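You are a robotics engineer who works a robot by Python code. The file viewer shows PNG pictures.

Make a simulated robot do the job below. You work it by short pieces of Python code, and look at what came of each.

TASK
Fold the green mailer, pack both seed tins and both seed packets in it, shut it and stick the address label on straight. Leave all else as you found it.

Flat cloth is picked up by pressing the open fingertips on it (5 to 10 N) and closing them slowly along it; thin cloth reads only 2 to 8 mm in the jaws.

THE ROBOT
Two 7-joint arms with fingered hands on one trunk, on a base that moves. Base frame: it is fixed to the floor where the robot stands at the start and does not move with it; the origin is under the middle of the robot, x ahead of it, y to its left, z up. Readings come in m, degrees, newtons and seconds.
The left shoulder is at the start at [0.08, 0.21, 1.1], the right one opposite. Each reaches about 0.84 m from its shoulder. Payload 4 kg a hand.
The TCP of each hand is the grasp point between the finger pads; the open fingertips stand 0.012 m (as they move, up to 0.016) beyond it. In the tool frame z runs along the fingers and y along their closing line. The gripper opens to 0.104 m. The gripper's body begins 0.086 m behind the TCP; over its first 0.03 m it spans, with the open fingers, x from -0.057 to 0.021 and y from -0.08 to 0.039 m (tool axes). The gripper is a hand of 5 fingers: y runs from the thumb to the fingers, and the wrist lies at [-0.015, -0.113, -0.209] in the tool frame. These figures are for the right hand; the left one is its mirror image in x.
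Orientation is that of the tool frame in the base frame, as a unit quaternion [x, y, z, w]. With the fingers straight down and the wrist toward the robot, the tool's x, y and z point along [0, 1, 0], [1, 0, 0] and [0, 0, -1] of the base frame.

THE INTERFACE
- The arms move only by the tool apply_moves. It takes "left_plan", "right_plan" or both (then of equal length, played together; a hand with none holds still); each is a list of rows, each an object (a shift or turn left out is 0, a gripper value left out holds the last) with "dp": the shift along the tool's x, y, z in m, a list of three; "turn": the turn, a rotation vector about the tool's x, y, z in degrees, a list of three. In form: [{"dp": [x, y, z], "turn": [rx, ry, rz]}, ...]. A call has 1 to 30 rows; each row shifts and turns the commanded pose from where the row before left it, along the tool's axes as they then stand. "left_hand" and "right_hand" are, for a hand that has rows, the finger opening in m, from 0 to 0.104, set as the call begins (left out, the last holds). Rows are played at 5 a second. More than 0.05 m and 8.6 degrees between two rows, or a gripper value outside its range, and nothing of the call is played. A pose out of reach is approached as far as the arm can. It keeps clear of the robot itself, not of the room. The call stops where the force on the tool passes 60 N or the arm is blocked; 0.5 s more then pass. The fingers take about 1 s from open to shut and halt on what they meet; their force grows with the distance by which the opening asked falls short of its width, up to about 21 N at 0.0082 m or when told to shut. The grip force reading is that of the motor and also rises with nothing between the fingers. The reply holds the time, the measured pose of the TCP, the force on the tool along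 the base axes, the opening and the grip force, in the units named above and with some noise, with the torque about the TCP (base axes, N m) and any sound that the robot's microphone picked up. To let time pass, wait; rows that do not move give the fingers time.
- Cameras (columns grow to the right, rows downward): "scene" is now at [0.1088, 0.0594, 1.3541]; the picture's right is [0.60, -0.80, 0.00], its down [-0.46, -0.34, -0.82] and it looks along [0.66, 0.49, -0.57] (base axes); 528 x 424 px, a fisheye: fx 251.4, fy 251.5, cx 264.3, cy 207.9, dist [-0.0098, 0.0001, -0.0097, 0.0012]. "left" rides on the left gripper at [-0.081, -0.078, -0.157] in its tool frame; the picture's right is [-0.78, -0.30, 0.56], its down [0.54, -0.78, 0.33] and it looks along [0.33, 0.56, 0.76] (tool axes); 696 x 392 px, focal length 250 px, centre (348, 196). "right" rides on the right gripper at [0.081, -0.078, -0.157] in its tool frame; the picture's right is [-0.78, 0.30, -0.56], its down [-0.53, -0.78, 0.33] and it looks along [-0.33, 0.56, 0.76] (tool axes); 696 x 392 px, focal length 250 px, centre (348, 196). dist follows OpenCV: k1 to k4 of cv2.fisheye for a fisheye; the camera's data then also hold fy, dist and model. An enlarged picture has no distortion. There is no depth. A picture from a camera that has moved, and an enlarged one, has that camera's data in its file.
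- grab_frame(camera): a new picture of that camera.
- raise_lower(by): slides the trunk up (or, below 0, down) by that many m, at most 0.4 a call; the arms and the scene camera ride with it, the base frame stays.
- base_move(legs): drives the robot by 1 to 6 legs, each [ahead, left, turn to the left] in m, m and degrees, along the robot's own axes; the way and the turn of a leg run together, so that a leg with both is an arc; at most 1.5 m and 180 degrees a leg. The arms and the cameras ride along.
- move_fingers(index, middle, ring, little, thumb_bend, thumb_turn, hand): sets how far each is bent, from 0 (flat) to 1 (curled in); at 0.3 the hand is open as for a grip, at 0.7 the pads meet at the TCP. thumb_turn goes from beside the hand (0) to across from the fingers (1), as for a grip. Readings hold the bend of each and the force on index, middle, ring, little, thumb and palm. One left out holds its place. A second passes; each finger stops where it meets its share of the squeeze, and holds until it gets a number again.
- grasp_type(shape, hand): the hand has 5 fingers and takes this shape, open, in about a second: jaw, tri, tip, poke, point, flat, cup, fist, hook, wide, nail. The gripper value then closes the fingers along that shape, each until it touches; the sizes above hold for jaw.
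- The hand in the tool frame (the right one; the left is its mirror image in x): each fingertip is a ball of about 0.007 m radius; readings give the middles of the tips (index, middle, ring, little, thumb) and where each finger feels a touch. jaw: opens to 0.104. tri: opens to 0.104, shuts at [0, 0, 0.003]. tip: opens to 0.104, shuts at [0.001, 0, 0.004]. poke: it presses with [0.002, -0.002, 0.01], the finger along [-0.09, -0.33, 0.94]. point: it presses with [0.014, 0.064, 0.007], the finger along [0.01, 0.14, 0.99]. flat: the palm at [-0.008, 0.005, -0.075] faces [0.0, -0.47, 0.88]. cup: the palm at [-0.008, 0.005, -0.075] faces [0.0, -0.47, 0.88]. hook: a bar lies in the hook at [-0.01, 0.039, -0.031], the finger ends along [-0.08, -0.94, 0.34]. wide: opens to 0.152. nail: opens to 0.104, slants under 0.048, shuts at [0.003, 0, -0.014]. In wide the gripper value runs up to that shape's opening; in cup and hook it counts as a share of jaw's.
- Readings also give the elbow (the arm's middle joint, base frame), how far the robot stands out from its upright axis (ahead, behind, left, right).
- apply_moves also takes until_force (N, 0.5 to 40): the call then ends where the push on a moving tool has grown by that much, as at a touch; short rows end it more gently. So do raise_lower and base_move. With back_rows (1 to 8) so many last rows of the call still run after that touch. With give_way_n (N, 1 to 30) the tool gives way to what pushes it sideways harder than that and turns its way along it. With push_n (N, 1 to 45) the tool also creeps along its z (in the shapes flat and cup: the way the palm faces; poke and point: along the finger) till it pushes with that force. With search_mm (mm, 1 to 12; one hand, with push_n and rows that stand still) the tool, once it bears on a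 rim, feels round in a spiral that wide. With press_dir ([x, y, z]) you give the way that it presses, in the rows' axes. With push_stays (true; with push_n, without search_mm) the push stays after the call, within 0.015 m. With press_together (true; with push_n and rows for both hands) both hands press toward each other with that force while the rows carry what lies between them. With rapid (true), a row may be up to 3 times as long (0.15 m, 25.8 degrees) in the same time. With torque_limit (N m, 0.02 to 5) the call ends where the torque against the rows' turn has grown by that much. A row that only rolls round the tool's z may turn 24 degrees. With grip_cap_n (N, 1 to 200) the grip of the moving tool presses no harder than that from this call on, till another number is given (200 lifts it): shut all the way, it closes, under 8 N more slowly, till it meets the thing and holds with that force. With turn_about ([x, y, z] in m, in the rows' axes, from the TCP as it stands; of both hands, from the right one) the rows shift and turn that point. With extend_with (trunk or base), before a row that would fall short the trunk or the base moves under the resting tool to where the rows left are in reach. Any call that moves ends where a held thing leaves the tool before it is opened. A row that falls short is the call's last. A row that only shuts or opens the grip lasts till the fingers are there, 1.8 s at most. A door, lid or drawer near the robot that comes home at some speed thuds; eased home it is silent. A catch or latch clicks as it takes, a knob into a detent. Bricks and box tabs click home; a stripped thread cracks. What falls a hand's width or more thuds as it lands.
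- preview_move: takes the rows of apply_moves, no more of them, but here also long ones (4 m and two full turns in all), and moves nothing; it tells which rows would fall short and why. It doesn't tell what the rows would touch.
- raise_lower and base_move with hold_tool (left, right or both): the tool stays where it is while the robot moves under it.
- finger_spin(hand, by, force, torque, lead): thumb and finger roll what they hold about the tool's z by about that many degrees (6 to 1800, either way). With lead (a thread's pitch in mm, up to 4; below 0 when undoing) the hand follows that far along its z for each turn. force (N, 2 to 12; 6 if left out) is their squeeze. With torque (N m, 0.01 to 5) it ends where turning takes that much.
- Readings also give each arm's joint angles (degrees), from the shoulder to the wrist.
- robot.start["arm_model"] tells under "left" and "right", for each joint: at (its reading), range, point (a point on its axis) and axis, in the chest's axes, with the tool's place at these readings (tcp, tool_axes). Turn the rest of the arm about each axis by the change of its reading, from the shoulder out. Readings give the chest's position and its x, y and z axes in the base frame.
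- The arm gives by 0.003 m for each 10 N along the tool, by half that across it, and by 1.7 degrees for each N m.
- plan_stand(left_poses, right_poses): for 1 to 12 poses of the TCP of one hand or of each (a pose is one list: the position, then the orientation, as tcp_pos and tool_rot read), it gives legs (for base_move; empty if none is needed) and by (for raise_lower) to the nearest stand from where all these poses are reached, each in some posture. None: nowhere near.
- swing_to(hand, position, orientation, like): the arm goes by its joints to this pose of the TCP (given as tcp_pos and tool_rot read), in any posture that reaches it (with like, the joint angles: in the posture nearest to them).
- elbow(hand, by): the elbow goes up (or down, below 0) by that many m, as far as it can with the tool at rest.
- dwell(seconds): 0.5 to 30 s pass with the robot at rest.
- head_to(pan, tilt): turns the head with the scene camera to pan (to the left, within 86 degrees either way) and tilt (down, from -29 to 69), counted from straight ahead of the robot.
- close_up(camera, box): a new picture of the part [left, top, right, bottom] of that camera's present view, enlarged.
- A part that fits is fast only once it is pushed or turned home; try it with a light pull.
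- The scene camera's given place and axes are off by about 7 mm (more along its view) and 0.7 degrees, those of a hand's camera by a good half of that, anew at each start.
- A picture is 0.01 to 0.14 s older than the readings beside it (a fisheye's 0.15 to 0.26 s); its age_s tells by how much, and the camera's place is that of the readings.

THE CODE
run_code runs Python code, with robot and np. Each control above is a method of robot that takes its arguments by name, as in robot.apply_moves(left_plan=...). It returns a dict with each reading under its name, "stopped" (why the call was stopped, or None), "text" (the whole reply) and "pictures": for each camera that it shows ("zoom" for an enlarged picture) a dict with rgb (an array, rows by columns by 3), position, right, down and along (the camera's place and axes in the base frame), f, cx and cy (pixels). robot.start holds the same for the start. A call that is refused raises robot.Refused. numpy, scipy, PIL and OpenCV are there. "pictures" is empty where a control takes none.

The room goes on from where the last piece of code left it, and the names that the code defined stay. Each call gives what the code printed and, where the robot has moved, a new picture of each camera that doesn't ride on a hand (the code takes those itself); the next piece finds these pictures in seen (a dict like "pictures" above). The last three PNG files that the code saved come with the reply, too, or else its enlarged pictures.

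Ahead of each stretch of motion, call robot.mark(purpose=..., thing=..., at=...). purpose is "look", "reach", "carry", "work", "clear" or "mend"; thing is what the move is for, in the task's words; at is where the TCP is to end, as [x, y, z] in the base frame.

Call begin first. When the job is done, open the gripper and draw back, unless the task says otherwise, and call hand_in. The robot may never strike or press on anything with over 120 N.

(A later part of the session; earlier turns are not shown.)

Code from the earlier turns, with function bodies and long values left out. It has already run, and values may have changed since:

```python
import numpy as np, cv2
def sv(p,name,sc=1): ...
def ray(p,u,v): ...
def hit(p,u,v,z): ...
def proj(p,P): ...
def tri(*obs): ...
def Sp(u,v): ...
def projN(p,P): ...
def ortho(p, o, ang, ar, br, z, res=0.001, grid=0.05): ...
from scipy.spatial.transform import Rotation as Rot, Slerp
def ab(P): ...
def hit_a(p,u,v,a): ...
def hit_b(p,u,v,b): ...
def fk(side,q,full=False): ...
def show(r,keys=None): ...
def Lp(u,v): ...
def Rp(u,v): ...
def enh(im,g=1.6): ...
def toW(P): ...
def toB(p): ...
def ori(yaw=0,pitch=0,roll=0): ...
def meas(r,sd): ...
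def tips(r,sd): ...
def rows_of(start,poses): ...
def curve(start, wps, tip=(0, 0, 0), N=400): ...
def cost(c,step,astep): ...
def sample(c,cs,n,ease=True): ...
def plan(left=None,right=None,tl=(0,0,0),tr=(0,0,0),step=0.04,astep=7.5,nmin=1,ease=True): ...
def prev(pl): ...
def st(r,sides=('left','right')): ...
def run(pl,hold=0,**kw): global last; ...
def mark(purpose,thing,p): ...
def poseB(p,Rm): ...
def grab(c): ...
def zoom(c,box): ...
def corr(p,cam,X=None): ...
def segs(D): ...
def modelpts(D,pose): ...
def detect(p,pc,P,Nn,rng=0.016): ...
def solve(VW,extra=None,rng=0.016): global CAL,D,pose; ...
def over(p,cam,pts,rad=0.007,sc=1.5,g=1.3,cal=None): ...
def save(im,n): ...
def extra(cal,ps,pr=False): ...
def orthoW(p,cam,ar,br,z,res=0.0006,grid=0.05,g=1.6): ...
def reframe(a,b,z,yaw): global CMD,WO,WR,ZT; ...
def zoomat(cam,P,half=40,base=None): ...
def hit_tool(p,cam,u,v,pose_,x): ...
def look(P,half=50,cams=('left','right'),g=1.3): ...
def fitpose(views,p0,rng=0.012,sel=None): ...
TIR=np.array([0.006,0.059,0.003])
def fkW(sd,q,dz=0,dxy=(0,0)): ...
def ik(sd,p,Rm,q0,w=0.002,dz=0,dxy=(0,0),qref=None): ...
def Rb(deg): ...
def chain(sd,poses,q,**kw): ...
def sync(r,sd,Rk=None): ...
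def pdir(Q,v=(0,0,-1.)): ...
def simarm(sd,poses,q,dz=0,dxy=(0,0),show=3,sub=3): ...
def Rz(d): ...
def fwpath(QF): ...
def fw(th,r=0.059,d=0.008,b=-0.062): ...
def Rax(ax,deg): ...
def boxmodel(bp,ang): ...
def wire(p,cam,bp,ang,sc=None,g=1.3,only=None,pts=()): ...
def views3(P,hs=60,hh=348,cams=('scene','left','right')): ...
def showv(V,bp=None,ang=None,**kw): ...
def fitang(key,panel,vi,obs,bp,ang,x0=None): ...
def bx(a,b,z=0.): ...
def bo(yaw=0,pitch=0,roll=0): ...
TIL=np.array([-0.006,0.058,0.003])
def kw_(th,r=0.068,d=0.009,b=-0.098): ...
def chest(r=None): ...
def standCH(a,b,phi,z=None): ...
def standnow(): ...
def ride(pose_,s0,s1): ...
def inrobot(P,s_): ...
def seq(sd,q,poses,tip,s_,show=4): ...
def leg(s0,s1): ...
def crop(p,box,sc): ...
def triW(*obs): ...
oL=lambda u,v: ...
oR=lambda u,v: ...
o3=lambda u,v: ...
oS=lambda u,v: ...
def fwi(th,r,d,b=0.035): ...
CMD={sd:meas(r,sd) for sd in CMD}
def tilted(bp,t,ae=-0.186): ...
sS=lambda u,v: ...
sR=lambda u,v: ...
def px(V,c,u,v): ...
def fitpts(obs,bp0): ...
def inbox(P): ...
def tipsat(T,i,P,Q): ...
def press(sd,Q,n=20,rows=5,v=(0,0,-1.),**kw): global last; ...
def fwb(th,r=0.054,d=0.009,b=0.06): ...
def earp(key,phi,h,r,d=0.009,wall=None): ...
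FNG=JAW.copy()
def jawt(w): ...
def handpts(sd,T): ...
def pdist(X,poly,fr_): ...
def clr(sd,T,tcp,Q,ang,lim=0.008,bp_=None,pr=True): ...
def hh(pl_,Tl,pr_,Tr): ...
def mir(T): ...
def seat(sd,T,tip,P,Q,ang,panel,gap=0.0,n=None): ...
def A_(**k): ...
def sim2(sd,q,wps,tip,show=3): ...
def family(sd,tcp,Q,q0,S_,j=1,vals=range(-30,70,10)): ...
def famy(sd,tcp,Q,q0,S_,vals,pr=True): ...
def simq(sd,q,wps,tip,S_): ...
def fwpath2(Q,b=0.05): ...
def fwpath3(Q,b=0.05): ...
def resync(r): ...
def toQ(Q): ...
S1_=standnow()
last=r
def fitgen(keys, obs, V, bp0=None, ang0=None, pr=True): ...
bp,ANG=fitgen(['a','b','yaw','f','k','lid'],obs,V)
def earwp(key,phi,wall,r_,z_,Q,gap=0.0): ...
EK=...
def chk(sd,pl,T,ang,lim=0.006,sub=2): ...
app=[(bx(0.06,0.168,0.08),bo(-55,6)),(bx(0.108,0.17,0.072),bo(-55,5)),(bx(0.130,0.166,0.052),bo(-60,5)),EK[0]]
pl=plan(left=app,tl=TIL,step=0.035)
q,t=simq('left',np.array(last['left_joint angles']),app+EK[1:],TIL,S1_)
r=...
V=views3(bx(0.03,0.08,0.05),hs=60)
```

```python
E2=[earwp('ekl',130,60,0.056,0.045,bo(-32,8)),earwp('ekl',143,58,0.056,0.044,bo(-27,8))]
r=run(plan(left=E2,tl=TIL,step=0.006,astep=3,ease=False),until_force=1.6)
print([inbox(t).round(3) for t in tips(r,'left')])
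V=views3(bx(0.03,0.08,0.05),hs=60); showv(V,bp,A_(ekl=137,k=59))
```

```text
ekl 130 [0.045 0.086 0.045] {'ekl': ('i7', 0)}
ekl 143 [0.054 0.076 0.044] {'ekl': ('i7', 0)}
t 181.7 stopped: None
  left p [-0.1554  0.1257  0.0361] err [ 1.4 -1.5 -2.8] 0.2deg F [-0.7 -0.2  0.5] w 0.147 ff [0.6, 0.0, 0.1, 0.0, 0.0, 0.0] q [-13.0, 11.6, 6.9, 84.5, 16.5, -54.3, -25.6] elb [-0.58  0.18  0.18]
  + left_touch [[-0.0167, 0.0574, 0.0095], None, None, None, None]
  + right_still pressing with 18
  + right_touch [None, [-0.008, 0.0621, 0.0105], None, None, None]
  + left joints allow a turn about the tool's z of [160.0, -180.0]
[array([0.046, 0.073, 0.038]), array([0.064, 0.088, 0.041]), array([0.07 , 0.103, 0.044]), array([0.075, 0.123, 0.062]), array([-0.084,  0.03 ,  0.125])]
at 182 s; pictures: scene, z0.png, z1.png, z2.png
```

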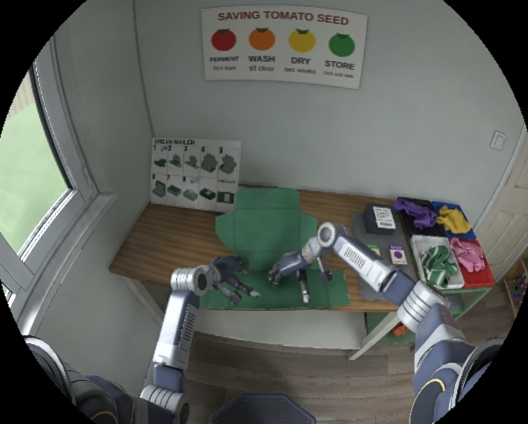

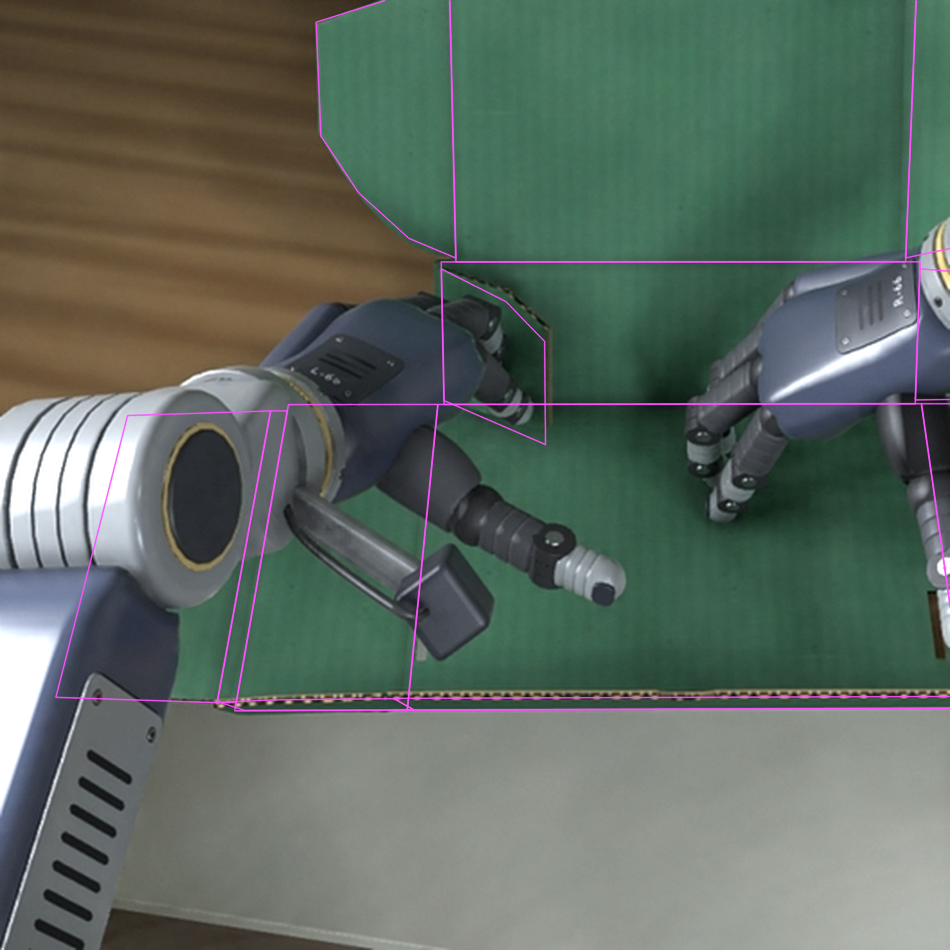

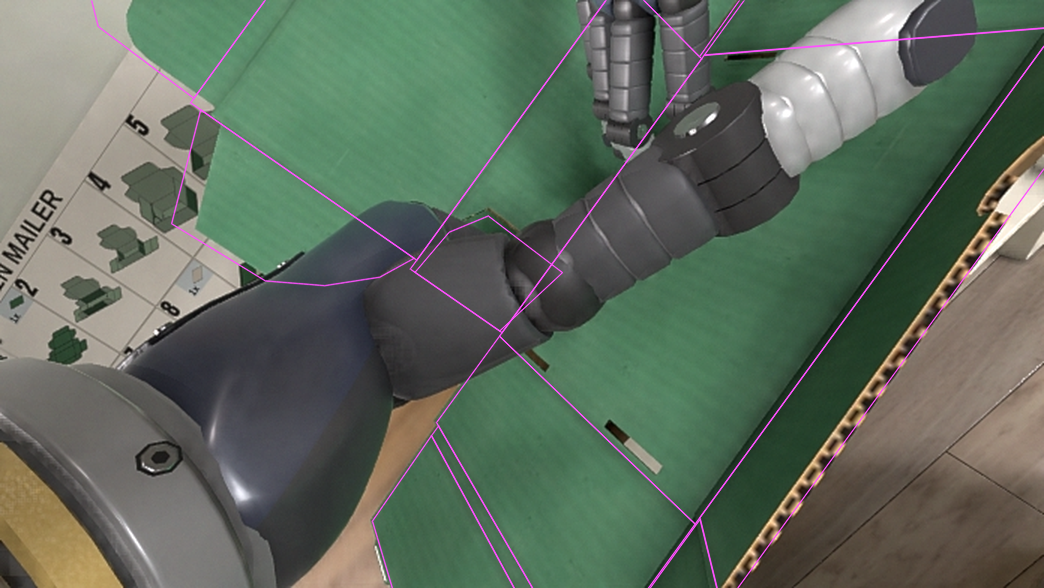

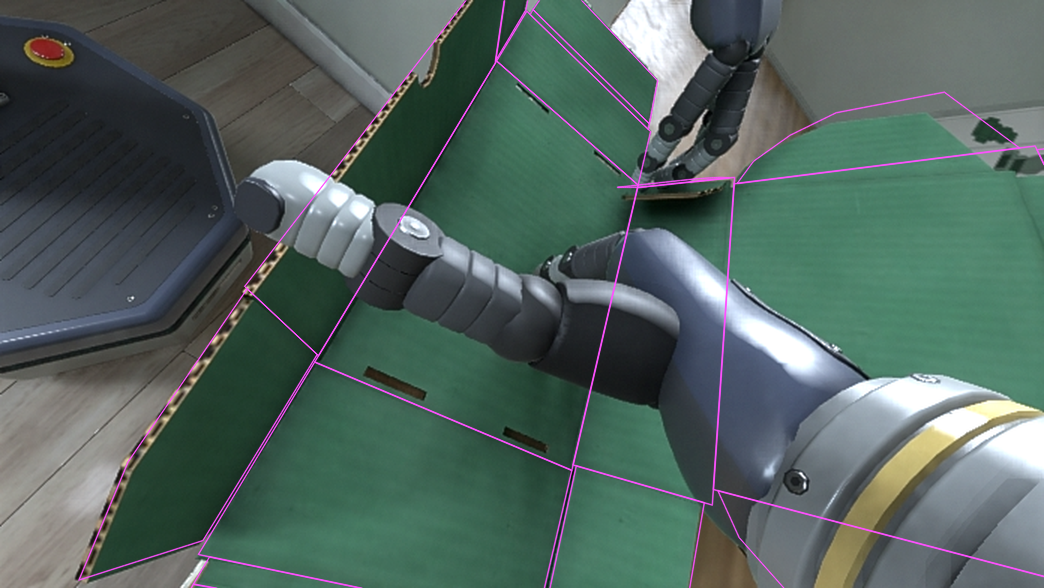

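```python
ANG['ekl']=78
EF=[earwp('efl',*x) for x in ((0,69,0.038,0.028,bo(-30,8),0.007),(30,73,0.044,0.034,bo(-38,8)),(60,72,0.048,0.04,bo(-48,8)),(90,69,0.052,0.044,bo(-58,8)),(115,68,0.055,0.044,bo(-66,8)),(130,67,0.055,0.043,bo(-70,8)),(143,66,0.055,0.042,bo(-74,8)))]
mark('reach','green mailer front left ear',EF[0][0]-EF[0][1]@TIL)
wp=[(bx(0.038,0.10,0.047),bo(-30,8)),(bx(0.03,0.128,0.052),bo(-32,8)),(bx(0.005,0.152,0.068),bo(-32,8)),(bx(-0.07,0.155,0.083),bo(-30,8)),(bx(-0.12,0.154,0.078),bo(-30,8)),(bx(-0.138,0.153,0.055),bo(-30,8)),EF[0]]
pl=plan(left=wp,tl=TIL,step=0.03); chk('left',pl,FNG,ANG,0.012)
q,t=simq('left',np.array(last['left_joint angles']),wp+EF[1:],TIL,S1_);print(t)
```

```text
efl 0 [-0.123  0.152  0.028] {'efl': ('l7', 7)}
efl 30 [-0.071  0.158  0.034] {'efl': ('m7', 0)}
efl 60 [-0.048  0.146  0.04 ] {'efl': ('i7', 0)}
efl 90 [-0.035  0.123  0.044] {'efl': ('i7', 0)}
efl 115 [-0.034  0.099  0.044] {'efl': ('i7', 0)}
efl 130 [-0.041  0.086  0.043] {'efl': ('i7', 0)}
efl 143 [-0.049  0.076  0.042] {'efl': ('i7', 0)}
left 11 rows {'ekl': ('m5', -7, 'row2'), 'efl': ('l7', 7, 'row11')}
ey0.20 err0.000 q4min77 marg25 q[ -4.  18.  15.  77.  40. -90. -83.]
at 182 s; pictures: none, as the robot has not moved
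```

```python
r=run(pl)
if not r['stopped']:
    mark('work','green mailer front left ear',EF[-1][0]-EF[-1][1]@TIL)
    r=run(plan(left=EF[1:6],tl=TIL,step=0.018))
    if not r['stopped']: r=run(plan(left=EF[6:],tl=TIL,step=0.006,ease=False),until_force=2)
print([inbox(t).round(3) for t in tips(r,'left')])
V=views3(bx(0.0,0.08,0.05),hs=60); showv(V,bp,A_(efl=143,f=66))
```

```text
t 184.5 stopped: None
  left p [-0.3387  0.1787  0.0192] err [ 3.3 -0.8 -3.7] 0.3deg F [-0.4  0.6  0.3] w 0.1472 ff [0.0, 0.0, 0.0, 0.0, 0.1, 0.1] q [-2.3, -23.1, 10.7, 109.8, 36.4, -53.2, -49.1] elb [-0.76  0.16  0.21]
  + right_still pressing with 18
  + right_touch [None, [-0.008, 0.0623, 0.0107], None, None, None]
  + left joints allow a turn about the tool's z of [90.0, -40.0]
t 187.0 stopped: None
  left p [-0.2203  0.151   0.0346] err [ 1.1 -1.7 -3.3] 0.5deg F [0.3 0.6 0.2] w 0.1473 ff [0.7, 0.0, 0.1, 0.0, 0.0, 0.0] q [-3.4, 16.3, 15.3, 79.3, 40.0, -87.1, -80.3] elb [-0.55  0.18  0.18]
  + left_touch [[-0.0165, 0.0574, 0.0086], None, None, None, None]
  + right_still pressing with 18
  + right_touch [None, [-0.0087, 0.0621, 0.0116], None, None, None]
  + left joints allow a turn about the tool's z of [130.0, -250.0]
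t 187.9 stopped: None
  left p [-0.2239  0.1409  0.0347] err [ 0.6 -2.2 -2.2] 0.4deg F [ 0.1 -0.   0. ] w 0.1474 ff [0.6, 0.1, 0.1, 0.0, 0.0, 0.0] q [-3.7, 17.2, 14.4, 78.1, 40.3, -88.9, -82.5] elb [-0.55  0.18  0.19]
  + left_touch [[-0.0156, 0.0579, 0.0088], None, None, None, None]
  + right_still pressing with 18
  + right_touch [None, [-0.0084, 0.0614, 0.012], None, None, None]
  + left joints allow a turn about the tool's z of [130.0, -260.0]
[array([-0.056,  0.079,  0.037]), array([-0.032,  0.077,  0.039]), array([-0.015,  0.081,  0.043]), array([0.001, 0.093, 0.061]), array([-0.176,  0.144,  0.123])]
at 188 s; pictures: scene, z0.png, z1.png, z2.png
```

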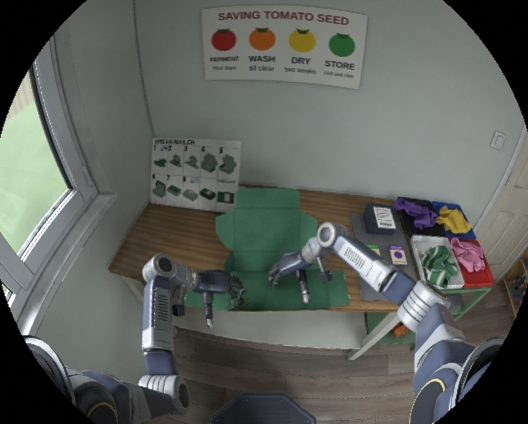

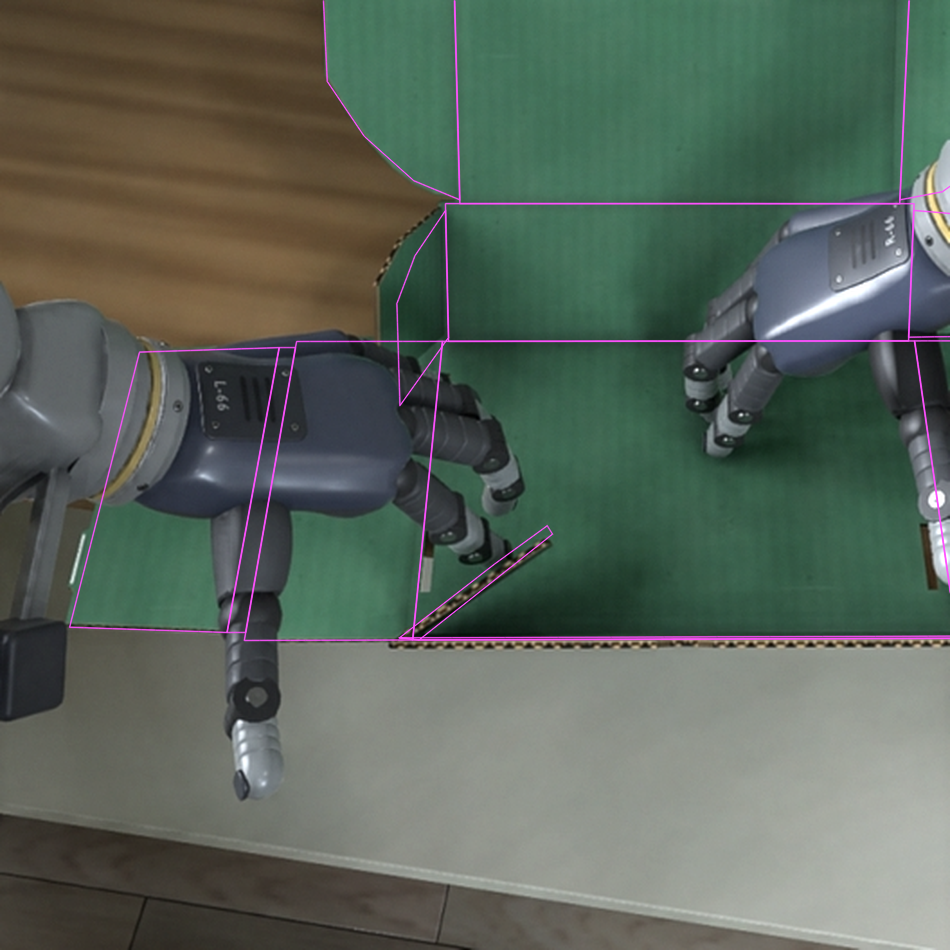

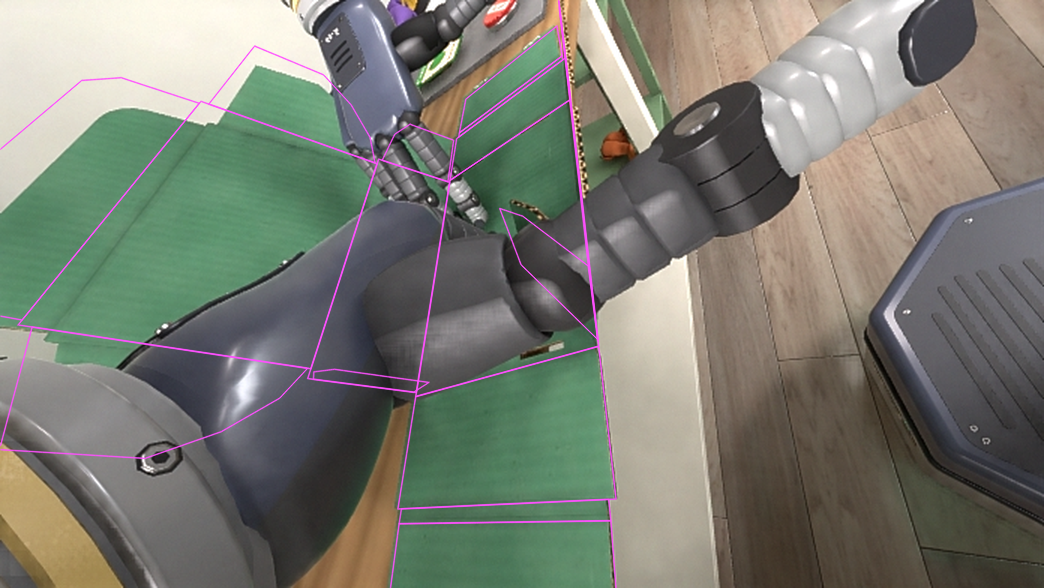

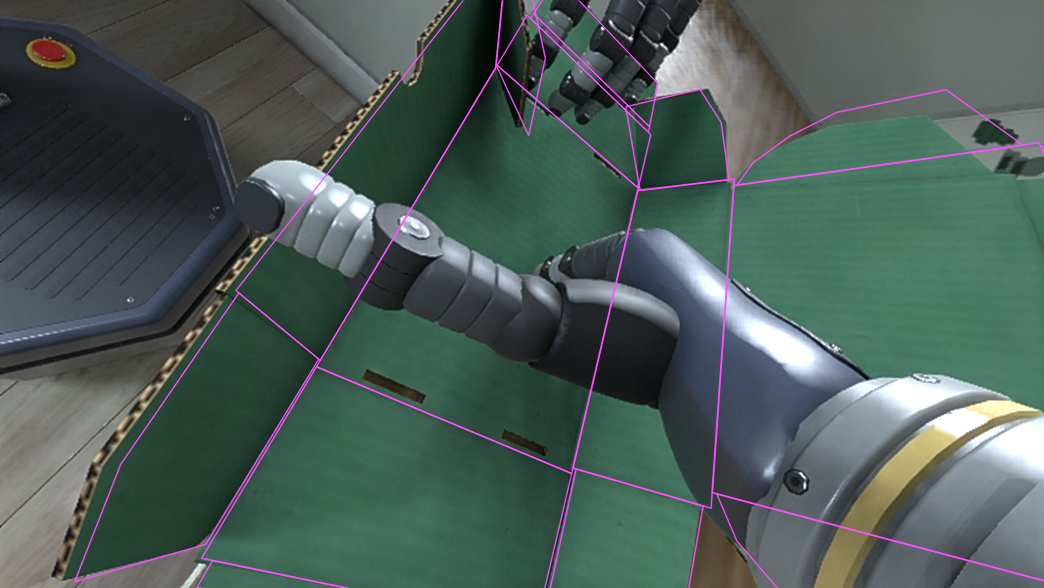

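```python
ANG.update(ekl=71,efl=72,k=58,f=66,lid=1)
def sidep(sg,th,r_,a_,d=0.009):
    t=np.radians(th); return bx(a_,sg*(0.117+r_*np.cos(t)+d*np.sin(t)),0.001+r_*np.sin(t)-d*np.cos(t))
def sidewp(sg,th,r_,a_,Q,gap=0.0,T=FNG):
    sd='left' if sg>0 else 'right'; k=sd[0]; tip=mir(T[0]) if sg>0 else T[0]; a=A_(**{'s'+k:th})
    P=seat(sd,T,tip,sidep(sg,th,r_,a_),Q,a,'s3'+k,gap); print(th,inbox(P).round(3),clr(sd,T,P-Q@tip,Q,a,0.01)); return (P,Q)
SW=[sidewp(1,*x) for x in ((0,0.115,-0.058,bo(-18,35),0.004),(20,0.118,-0.052,bo(-25,35)),(42,0.12,-0.042,bo(-42,30)),(65,0.122,-0.032,bo(-62,22)),(85,0.124,-0.026,bo(-78,15)),(98,0.125,-0.024,bo(-85,12)))]
out=[(bx(-0.034,0.10,0.043),bo(-62,8)),(bx(-0.036,0.135,0.044),bo(-50,10)),(bx(-0.06,0.19,0.04),bo(-35,18)),(bx(-0.10,0.228,0.02),bo(-20,30)),(bx(-0.105,0.232,-0.018),bo(-18,35)),SW[0]]
pl=plan(left=out,tl=TIL,step=0.03); chk('left',pl,FNG,ANG,0.012)
q,t=simq('left',np.array(last['left_joint angles']),out,TIL,S1_);print(t)
q,t=simq('left',q,SW[1:],TIL,S1_);print(t)
```

```text
0 [-0.058  0.232 -0.033] {'s3l': ('r4', 4)}
20 [-0.052  0.236  0.018] {'s3l': ('i4', 0)}
42 [-0.042  0.218  0.068] {'s3l': ('i4', 0)}
65 [-0.032  0.176  0.108] {'s3l': ('i7', 0)}
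85 [-0.026  0.136  0.124] {'s3l': ('i7', 0)}
98 [-0.024  0.108  0.126] {'s3l': ('i7', 0)}
left 13 rows {'efl': ('i4', -8, 'row4'), 's3l': ('r4', 3, 'row13')}
ey0.17 err0.000 q4min69 marg28 q[  13.  -13.   15.   69.  101.  -45. -119.]
ey0.19 err0.000 q4min69 marg8 q[   5.   34.   13.   69.   43. -107.  -88.]
at 188 s; pictures: none, as the robot has not moved
```

```python
SW[4]=sidewp(1,85,0.124,-0.028,bo(-70,15)); SW[5]=sidewp(1,98,0.125,-0.026,bo(-76,12))
mark('reach','green mailer left side wall',SW[0][0]-SW[0][1]@TIL)
r=run(pl)
z_a=zoomat('scene',bx(0,0.1,0.04),60)
if not r['stopped']:
    mark('work','green mailer left side wall',SW[-1][0]-SW[-1][1]@TIL)
    r=run(plan(left=SW[1:4],tl=TIL,step=0.022))
print([inbox(t).round(3) for t in tips(r,'left')])
V=views3(bx(0.0,0.1,0.05),hs=60); showv(V,bp,A_(sl=65))
```

```text
85 [-0.028  0.136  0.124] {'s3l': ('i7', 0)}
98 [-0.026  0.108  0.126] {'s3l': ('i7', 0)}
t 191.0 stopped: None
  left p [-0.2871  0.2538 -0.0674] err [-2.1 -1.6 -3.2] 0.3deg F [-2.4  0.8 -0.2] w 0.1481 ff [0.0, 2.9, 0.1, 0.0, 0.1, 0.1] q [11.9, -13.2, 15.8, 69.0, 102.9, -44.9, -120.2] elb [-0.7   0.15  0.19]
  + left_touch [None, [0.012, 0.0718, -0.04], None, None, None]
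  + right_still pressing with 18
  + right_touch [None, [-0.0082, 0.0606, 0.0119], None, None, None]
  + left joints allow a turn about the tool's z of [110.0, -110.0]
t 193.3 stopped: None
  left p [-0.2303  0.2375  0.0875] err [ 0.9  0.4 -1.8] 0.1deg F [ 0.2  0.9 -1.2] w 0.1475 ff [0.8, 0.2, 0.1, 0.0, 0.0, 0.0] q [9.0, 18.0, 24.9, 80.4, 51.9, -98.0, -86.8] elb [-0.55  0.2   0.18]
  + left_touch [[-0.017, 0.0584, 0.0085], None, None, None, None]
  + right_still pressing with 18
  + right_touch [None, [-0.0082, 0.0616, 0.0112], None, None, None]
  + left joints allow a turn about the tool's z of [130.0, -290.0]
[array([-0.038,  0.178,  0.103]), array([-0.016,  0.183,  0.105]), array([-0.   ,  0.191,  0.11 ]), array([0.011, 0.209, 0.125]), array([-0.178,  0.234,  0.163])]
at 193 s; pictures: scene, z0.png, z1.png, z2.png
```

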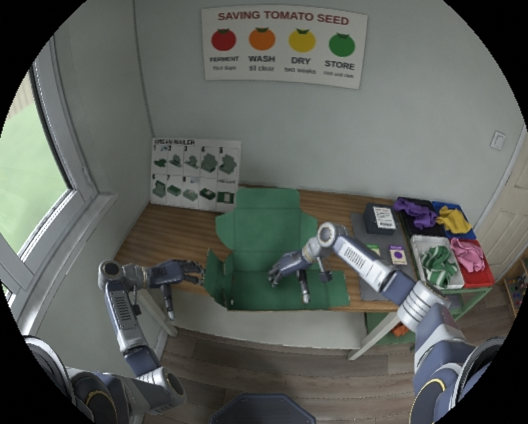

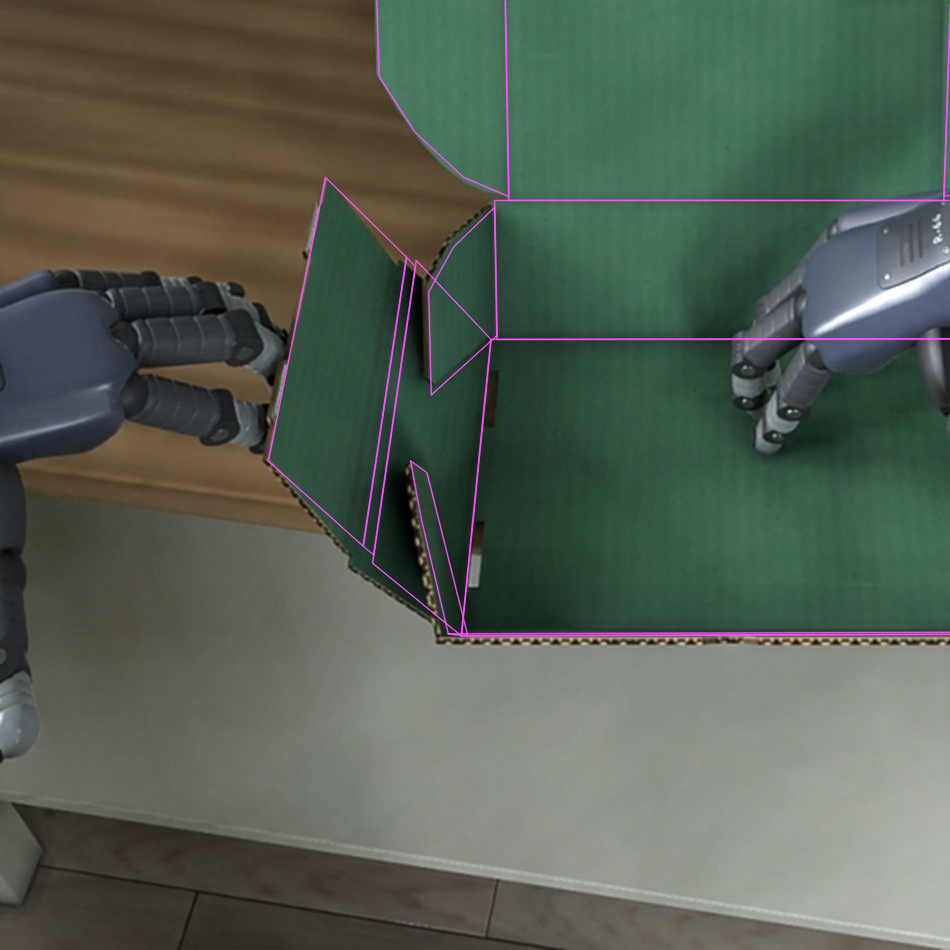

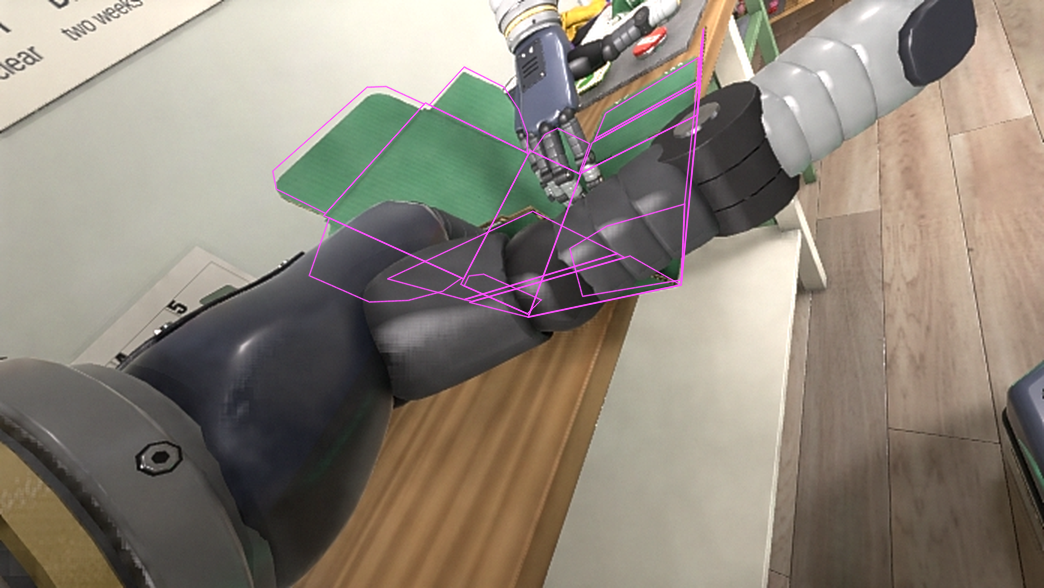

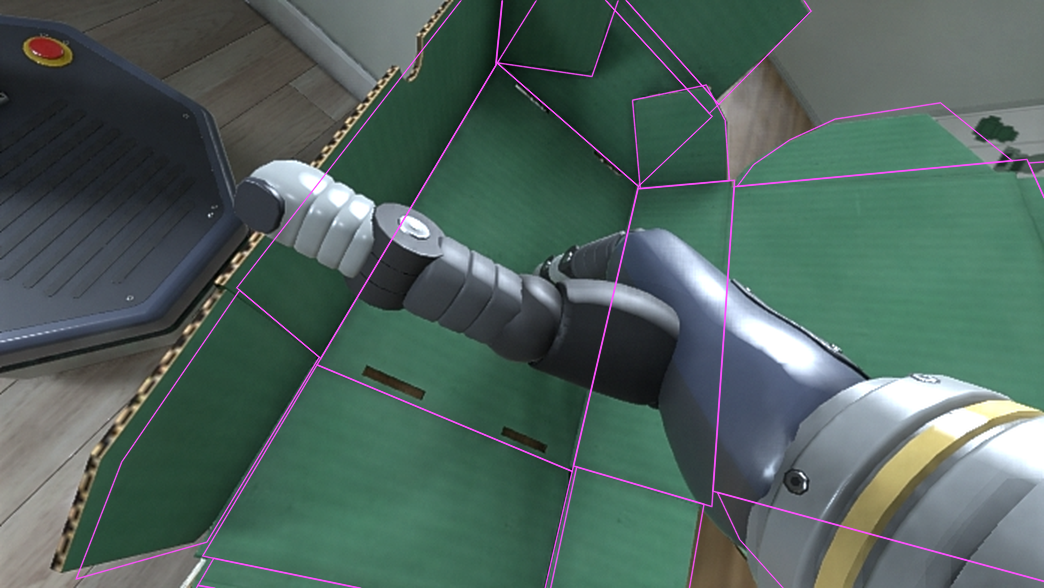

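```python
ANG.update(f=60,k=57,efl=70)
qL=np.array(last['left_joint angles']); p_,Q_=CMD['left']
fam=famy('left',p_,Q_,qL,S1_,np.arange(0.24,0.42,0.04))
roll=[(bx(-0.026,0.108,0.126),bo(-80,12)),(bx(-0.022,0.075,0.115),bo(-85,18)),(bx(-0.022,0.058,0.085),bo(-85,20)),(bx(-0.022,0.066,0.043),bo(-85,3)),(bx(-0.022,0.13-0.03,0.018),bo(-85,0))]
for q0 in [qL]+fam[1:4]:
    q=q0
    for w in roll[:1]: q,t=simq('left',q,[w],TIL,S1_); print(t)
    q,t=simq('left',q,roll[1:],np.array([-0.006,0.03,0.006]),S1_); print('   ',t)
```

```text
0.24 [ 28.  17.   1.  80.  59. -94. -84.] e0.00 elb [0.14 0.24 0.18]
0.28 [ 52.  19. -32.  80.  68. -87. -80.] e0.00 elb [0.12 0.28 0.19]
0.32 [ 67.  25. -55.  80.  77. -79. -78.] e0.00 elb [0.11 0.32 0.2 ]
0.36 [ 75.  32. -71.  80.  87. -71. -77.] e0.00 elb [0.1  0.36 0.22]
0.4 [ 78.  40. -84.  80.  97. -63. -77.] e0.00 elb [0.1  0.4  0.25]
ey0.21 err0.000 q4min75 marg10 q[   4.   30.   15.   75.   43. -105.  -85.]
    ey0.19 err0.000 q4min61 marg11 q[ -2.  31.   9.  61.  33. -91. -89.]
ey0.29 err0.000 q4min75 marg25 q[ 38.  34. -38.  75.  69. -90. -74.]
    ey0.29 err0.000 q4min61 marg27 q[ 27.  36. -45.  61.  61. -79. -78.]
ey0.34 err0.000 q4min75 marg33 q[ 47.  41. -57.  75.  80. -82. -72.]
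    ey0.32 err0.000 q4min61 marg35 q[ 34.  42. -63.  61.  73. -72. -75.]
ey0.38 err0.000 q4min75 marg40 q[ 52.  47. -70.  75.  89. -75. -71.]
    ey0.35 err0.000 q4min61 marg41 q[ 37.  48. -75.  61.  82. -66. -74.]
at 193 s; pictures: none, as the robot has not moved
```

```python
r=robot.grasp_type(shape='jaw',hand='left'); last=r
SW[4]=(sidep(1,85,0.126,-0.028),bo(-74,17)); SW[5]=(sidep(1,102,0.126,-0.026),bo(-82,15))
r=run(plan(left=SW[4:],tl=TIL,step=0.018))
print([inbox(t).round(3) for t in tips(r,'left')])
V=views3(bx(0.0,0.1,0.06),hs=55); showv(V,bp,A_(sl=92,s2l=10,s3l=10,efl=92,ekl=92))
```

```text
t 195.9 stopped: None
  left p [-0.1962  0.1684  0.1106] err [ 0.4 -2.7 -3.4] 0.2deg F [-0.6  1.8  0. ] w 0.0964 ff [1.6, 0.0, 0.0, 0.1, 0.0, 0.1] q [3.1, 30.1, 15.1, 72.3, 45.7, -104.4, -86.7] elb [-0.49  0.2   0.21]
  + left_touch [[-0.0105, 0.0657, 0.0076], None, None, None, None]
  + right_still pressing with 18
  + right_touch [None, [-0.0073, 0.0633, 0.0112], None, None, None]
  + left joints allow a turn about the tool's z of [110.0, -280.0]
[array([-0.026,  0.096,  0.123]), array([-0.009,  0.098,  0.122]), array([0.008, 0.1  , 0.126]), array([0.022, 0.111, 0.143]), array([-0.036,  0.21 ,  0.094])]
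at 197 s; pictures: scene, z0.png, z1.png, z2.png
```

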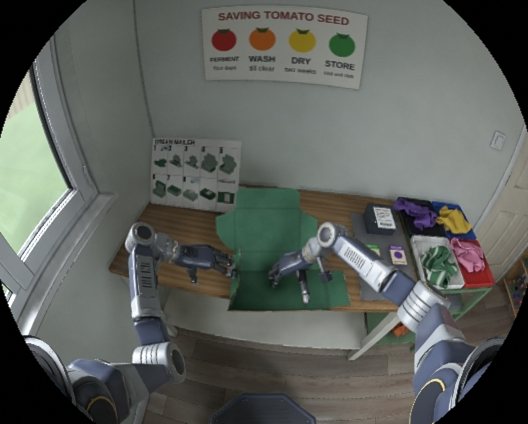

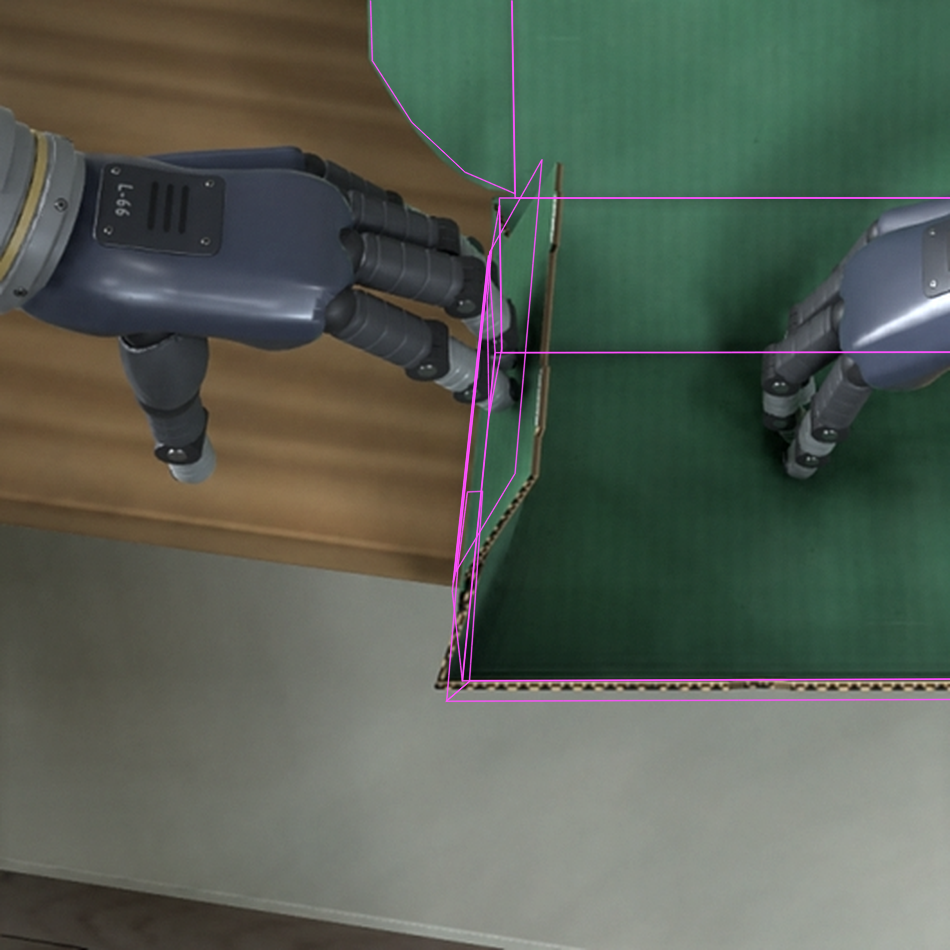

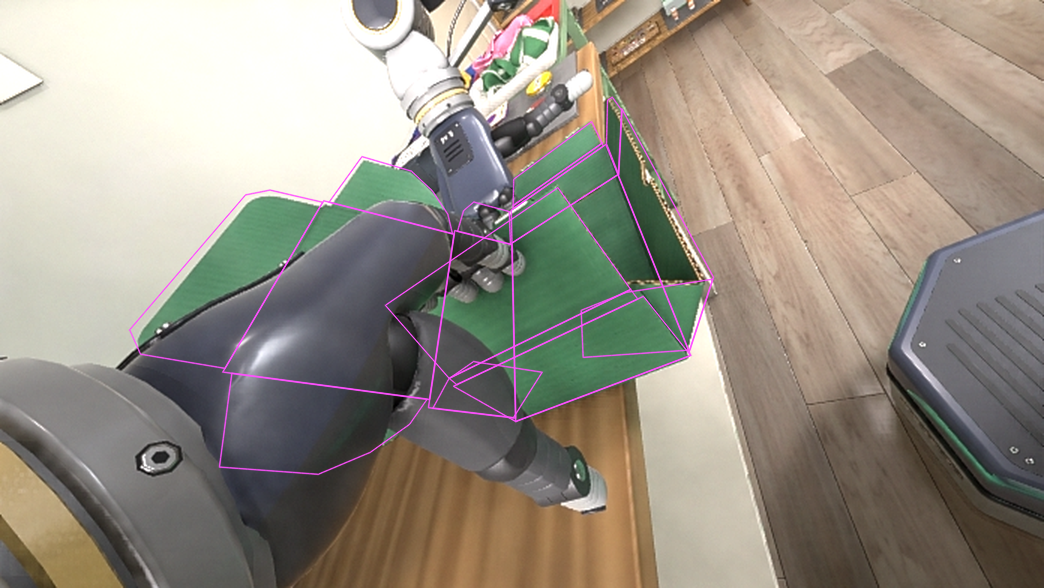

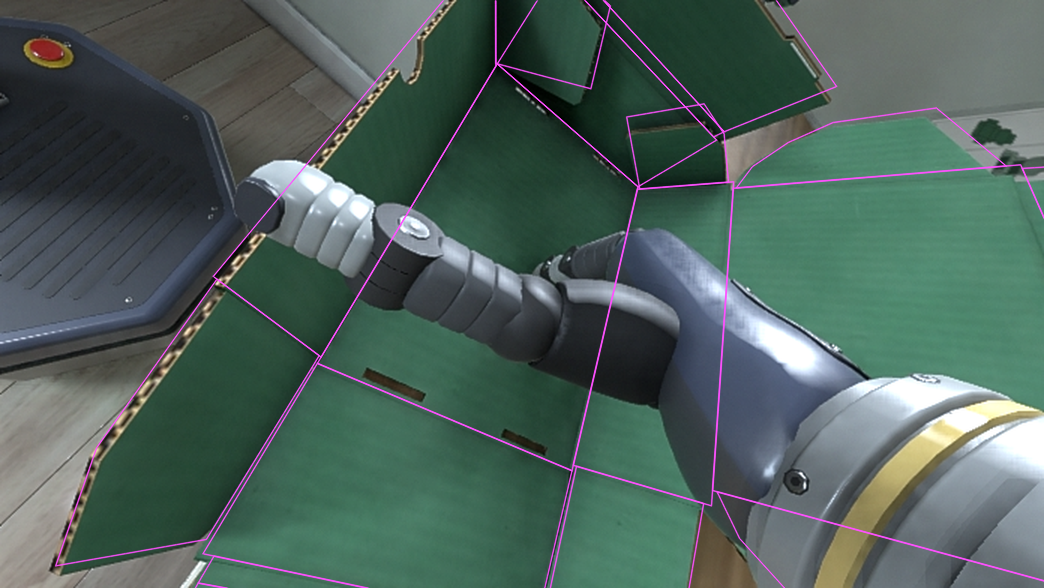

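```python
obs=[(('s3l',1),'scene',538,475),(('s3l',2),'scene',560,163),(('s3l',0),'scene',470,572),(('front',2),'scene',440,686),(('s3l',2),'right',830,100),(('efl',1),'right',578,104),(('ekl',1),'right',628,133),(('ekl',2),'right',706,120),(('s3l',1),'left',558,187),(('front',1,2),'right',405,70),(('front',1,2),'right',220,282),(('back',2),'right',735,184),(('sl',2),'right',722,140),(('front',2),'left',715,283),(('efl',1,2),'right',595,60)]
_,A1=fitgen(['sl','s2l','s3l','f','k','efl','ekl'],obs,V,ang0=A_(sl=94,s2l=10,s3l=10,efl=100,ekl=100))
zr=zoomat('right',bx(0,0.11,0.05),130); zl=zoomat('left',bx(-0.04,0.11,0.07),130)
save(wire(zr,'right',bp,A1,g=1.8),'z0.png'); save(wire(zl,'left',bp,A1,g=1.6),'z1.png'); save(over(zr,'right',[],g=2.2),'z2.png')
```

```text
{'sl': 92.8, 's2l': 43.2, 's3l': -21.9, 'f': 62.4, 'k': 54.9, 'efl': 105.6, 'ekl': 103.6} res [0.7, 0.4, 0.5, 1.7, 0.6, 2.1, 1.5, 1.0, 1.7, 3.1, 0.1, 1.3, 3.7, 4.7, 1.3]
at 199 s; pictures: z0.png, z1.png, z2.png
```

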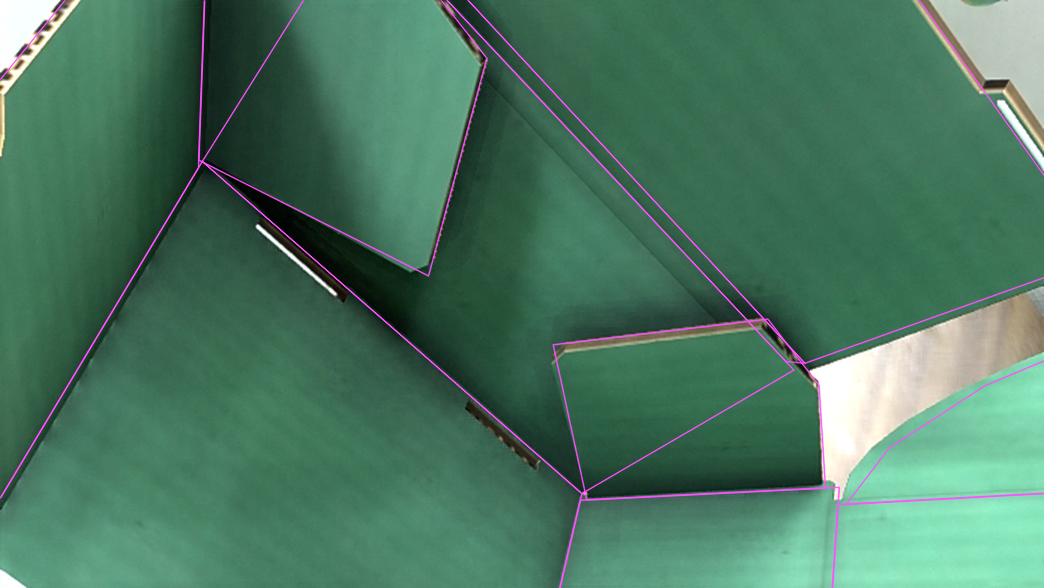

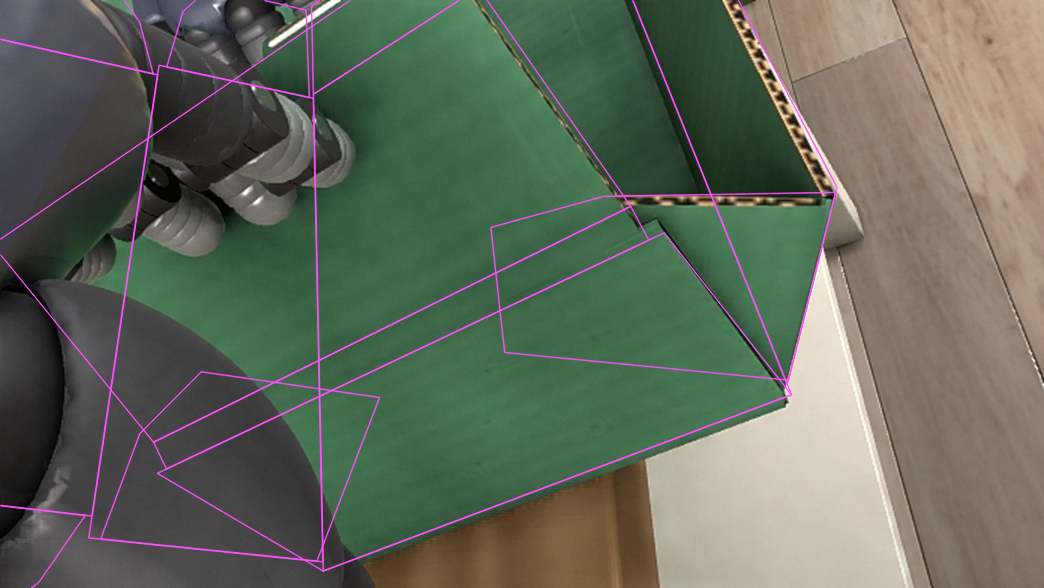

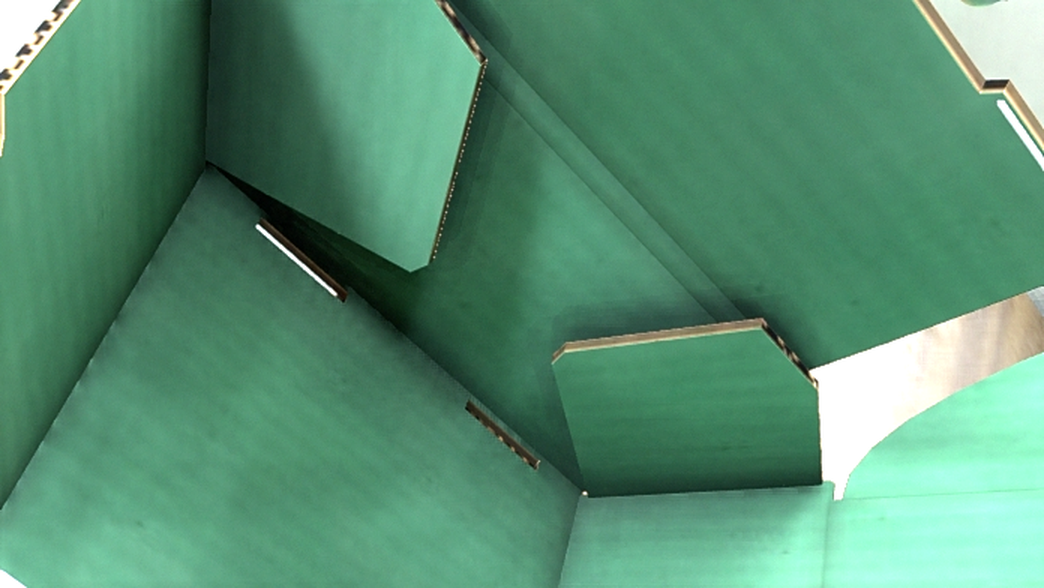

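```python
ANG.update(f=62,k=55,sl=97,s2l=9,s3l=9,efl=105,ekl=104)
TW=lambda w: mir(jawt(w))
T6=TW(0.06)
def rollp(sg,psi,x=0.05,a_=-0.01,C=(0.112,0.075),d=0.009):
    t=np.radians(psi); return bx(a_,sg*(C[0]-x*np.sin(t)+d*np.cos(t)),C[1]+x*np.cos(t)+d*np.sin(t))
mark('work','green mailer left inner wall',rollp(1,90)-bo(-87,25)@T6[0])
pl=plan(left=[(rollp(1,30,0.05,-0.022),bo(-84,19)),(rollp(1,48,0.05,-0.016),bo(-86,23)),(rollp(1,66,0.05,-0.012),bo(-87,25))],tl=T6[0],step=0.014)
r=run(pl,left_hand=0.06)
print(len(pl['left']),r['left_fingertips'],[inbox(t).round(3) for t in tips(r,'left')])
V=views3(bx(0.0,0.1,0.06),hs=55,hh=150); showv(V,bp,A_(sl=95,s2l=30,s3l=30))
```

```text
t 201.1 stopped: None
  left p [-0.17    0.1236  0.0931] err [-0.4 -1.1 -1.5] 0.2deg F [-0.5  2.9  1.1] w 0.0579 ff [1.7, 1.2, 0.0, 0.0, 0.0, 0.0] q [0.8, 34.1, 16.1, 56.7, 52.6, -99.5, -95.3] elb [-0.47  0.2   0.21]
  + left_touch [[-0.0103, 0.0381, 0.0116], [0.0065, 0.0379, 0.0124], None, None, None]
  + right_still pressing with 18
  + right_touch [None, [-0.0081, 0.0595, 0.0115], None, None, None]
  + left joints allow a turn about the tool's z of [90.0, -270.0]
6 [[-0.0057, 0.0367, 0.0038], [0.0111, 0.0389, 0.0043], [0.0277, 0.0381, -0.0005], [0.0427, 0.0398, -0.0121], [-0.0008, -0.0368, 0.0032]] [array([-0.012,  0.071,  0.105]), array([0.005, 0.069, 0.106]), array([0.021, 0.073, 0.11 ]), array([0.036, 0.077, 0.121]), array([-0.011,  0.138,  0.075])]
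at 201 s; pictures: scene, z0.png, z1.png, z2.png
```

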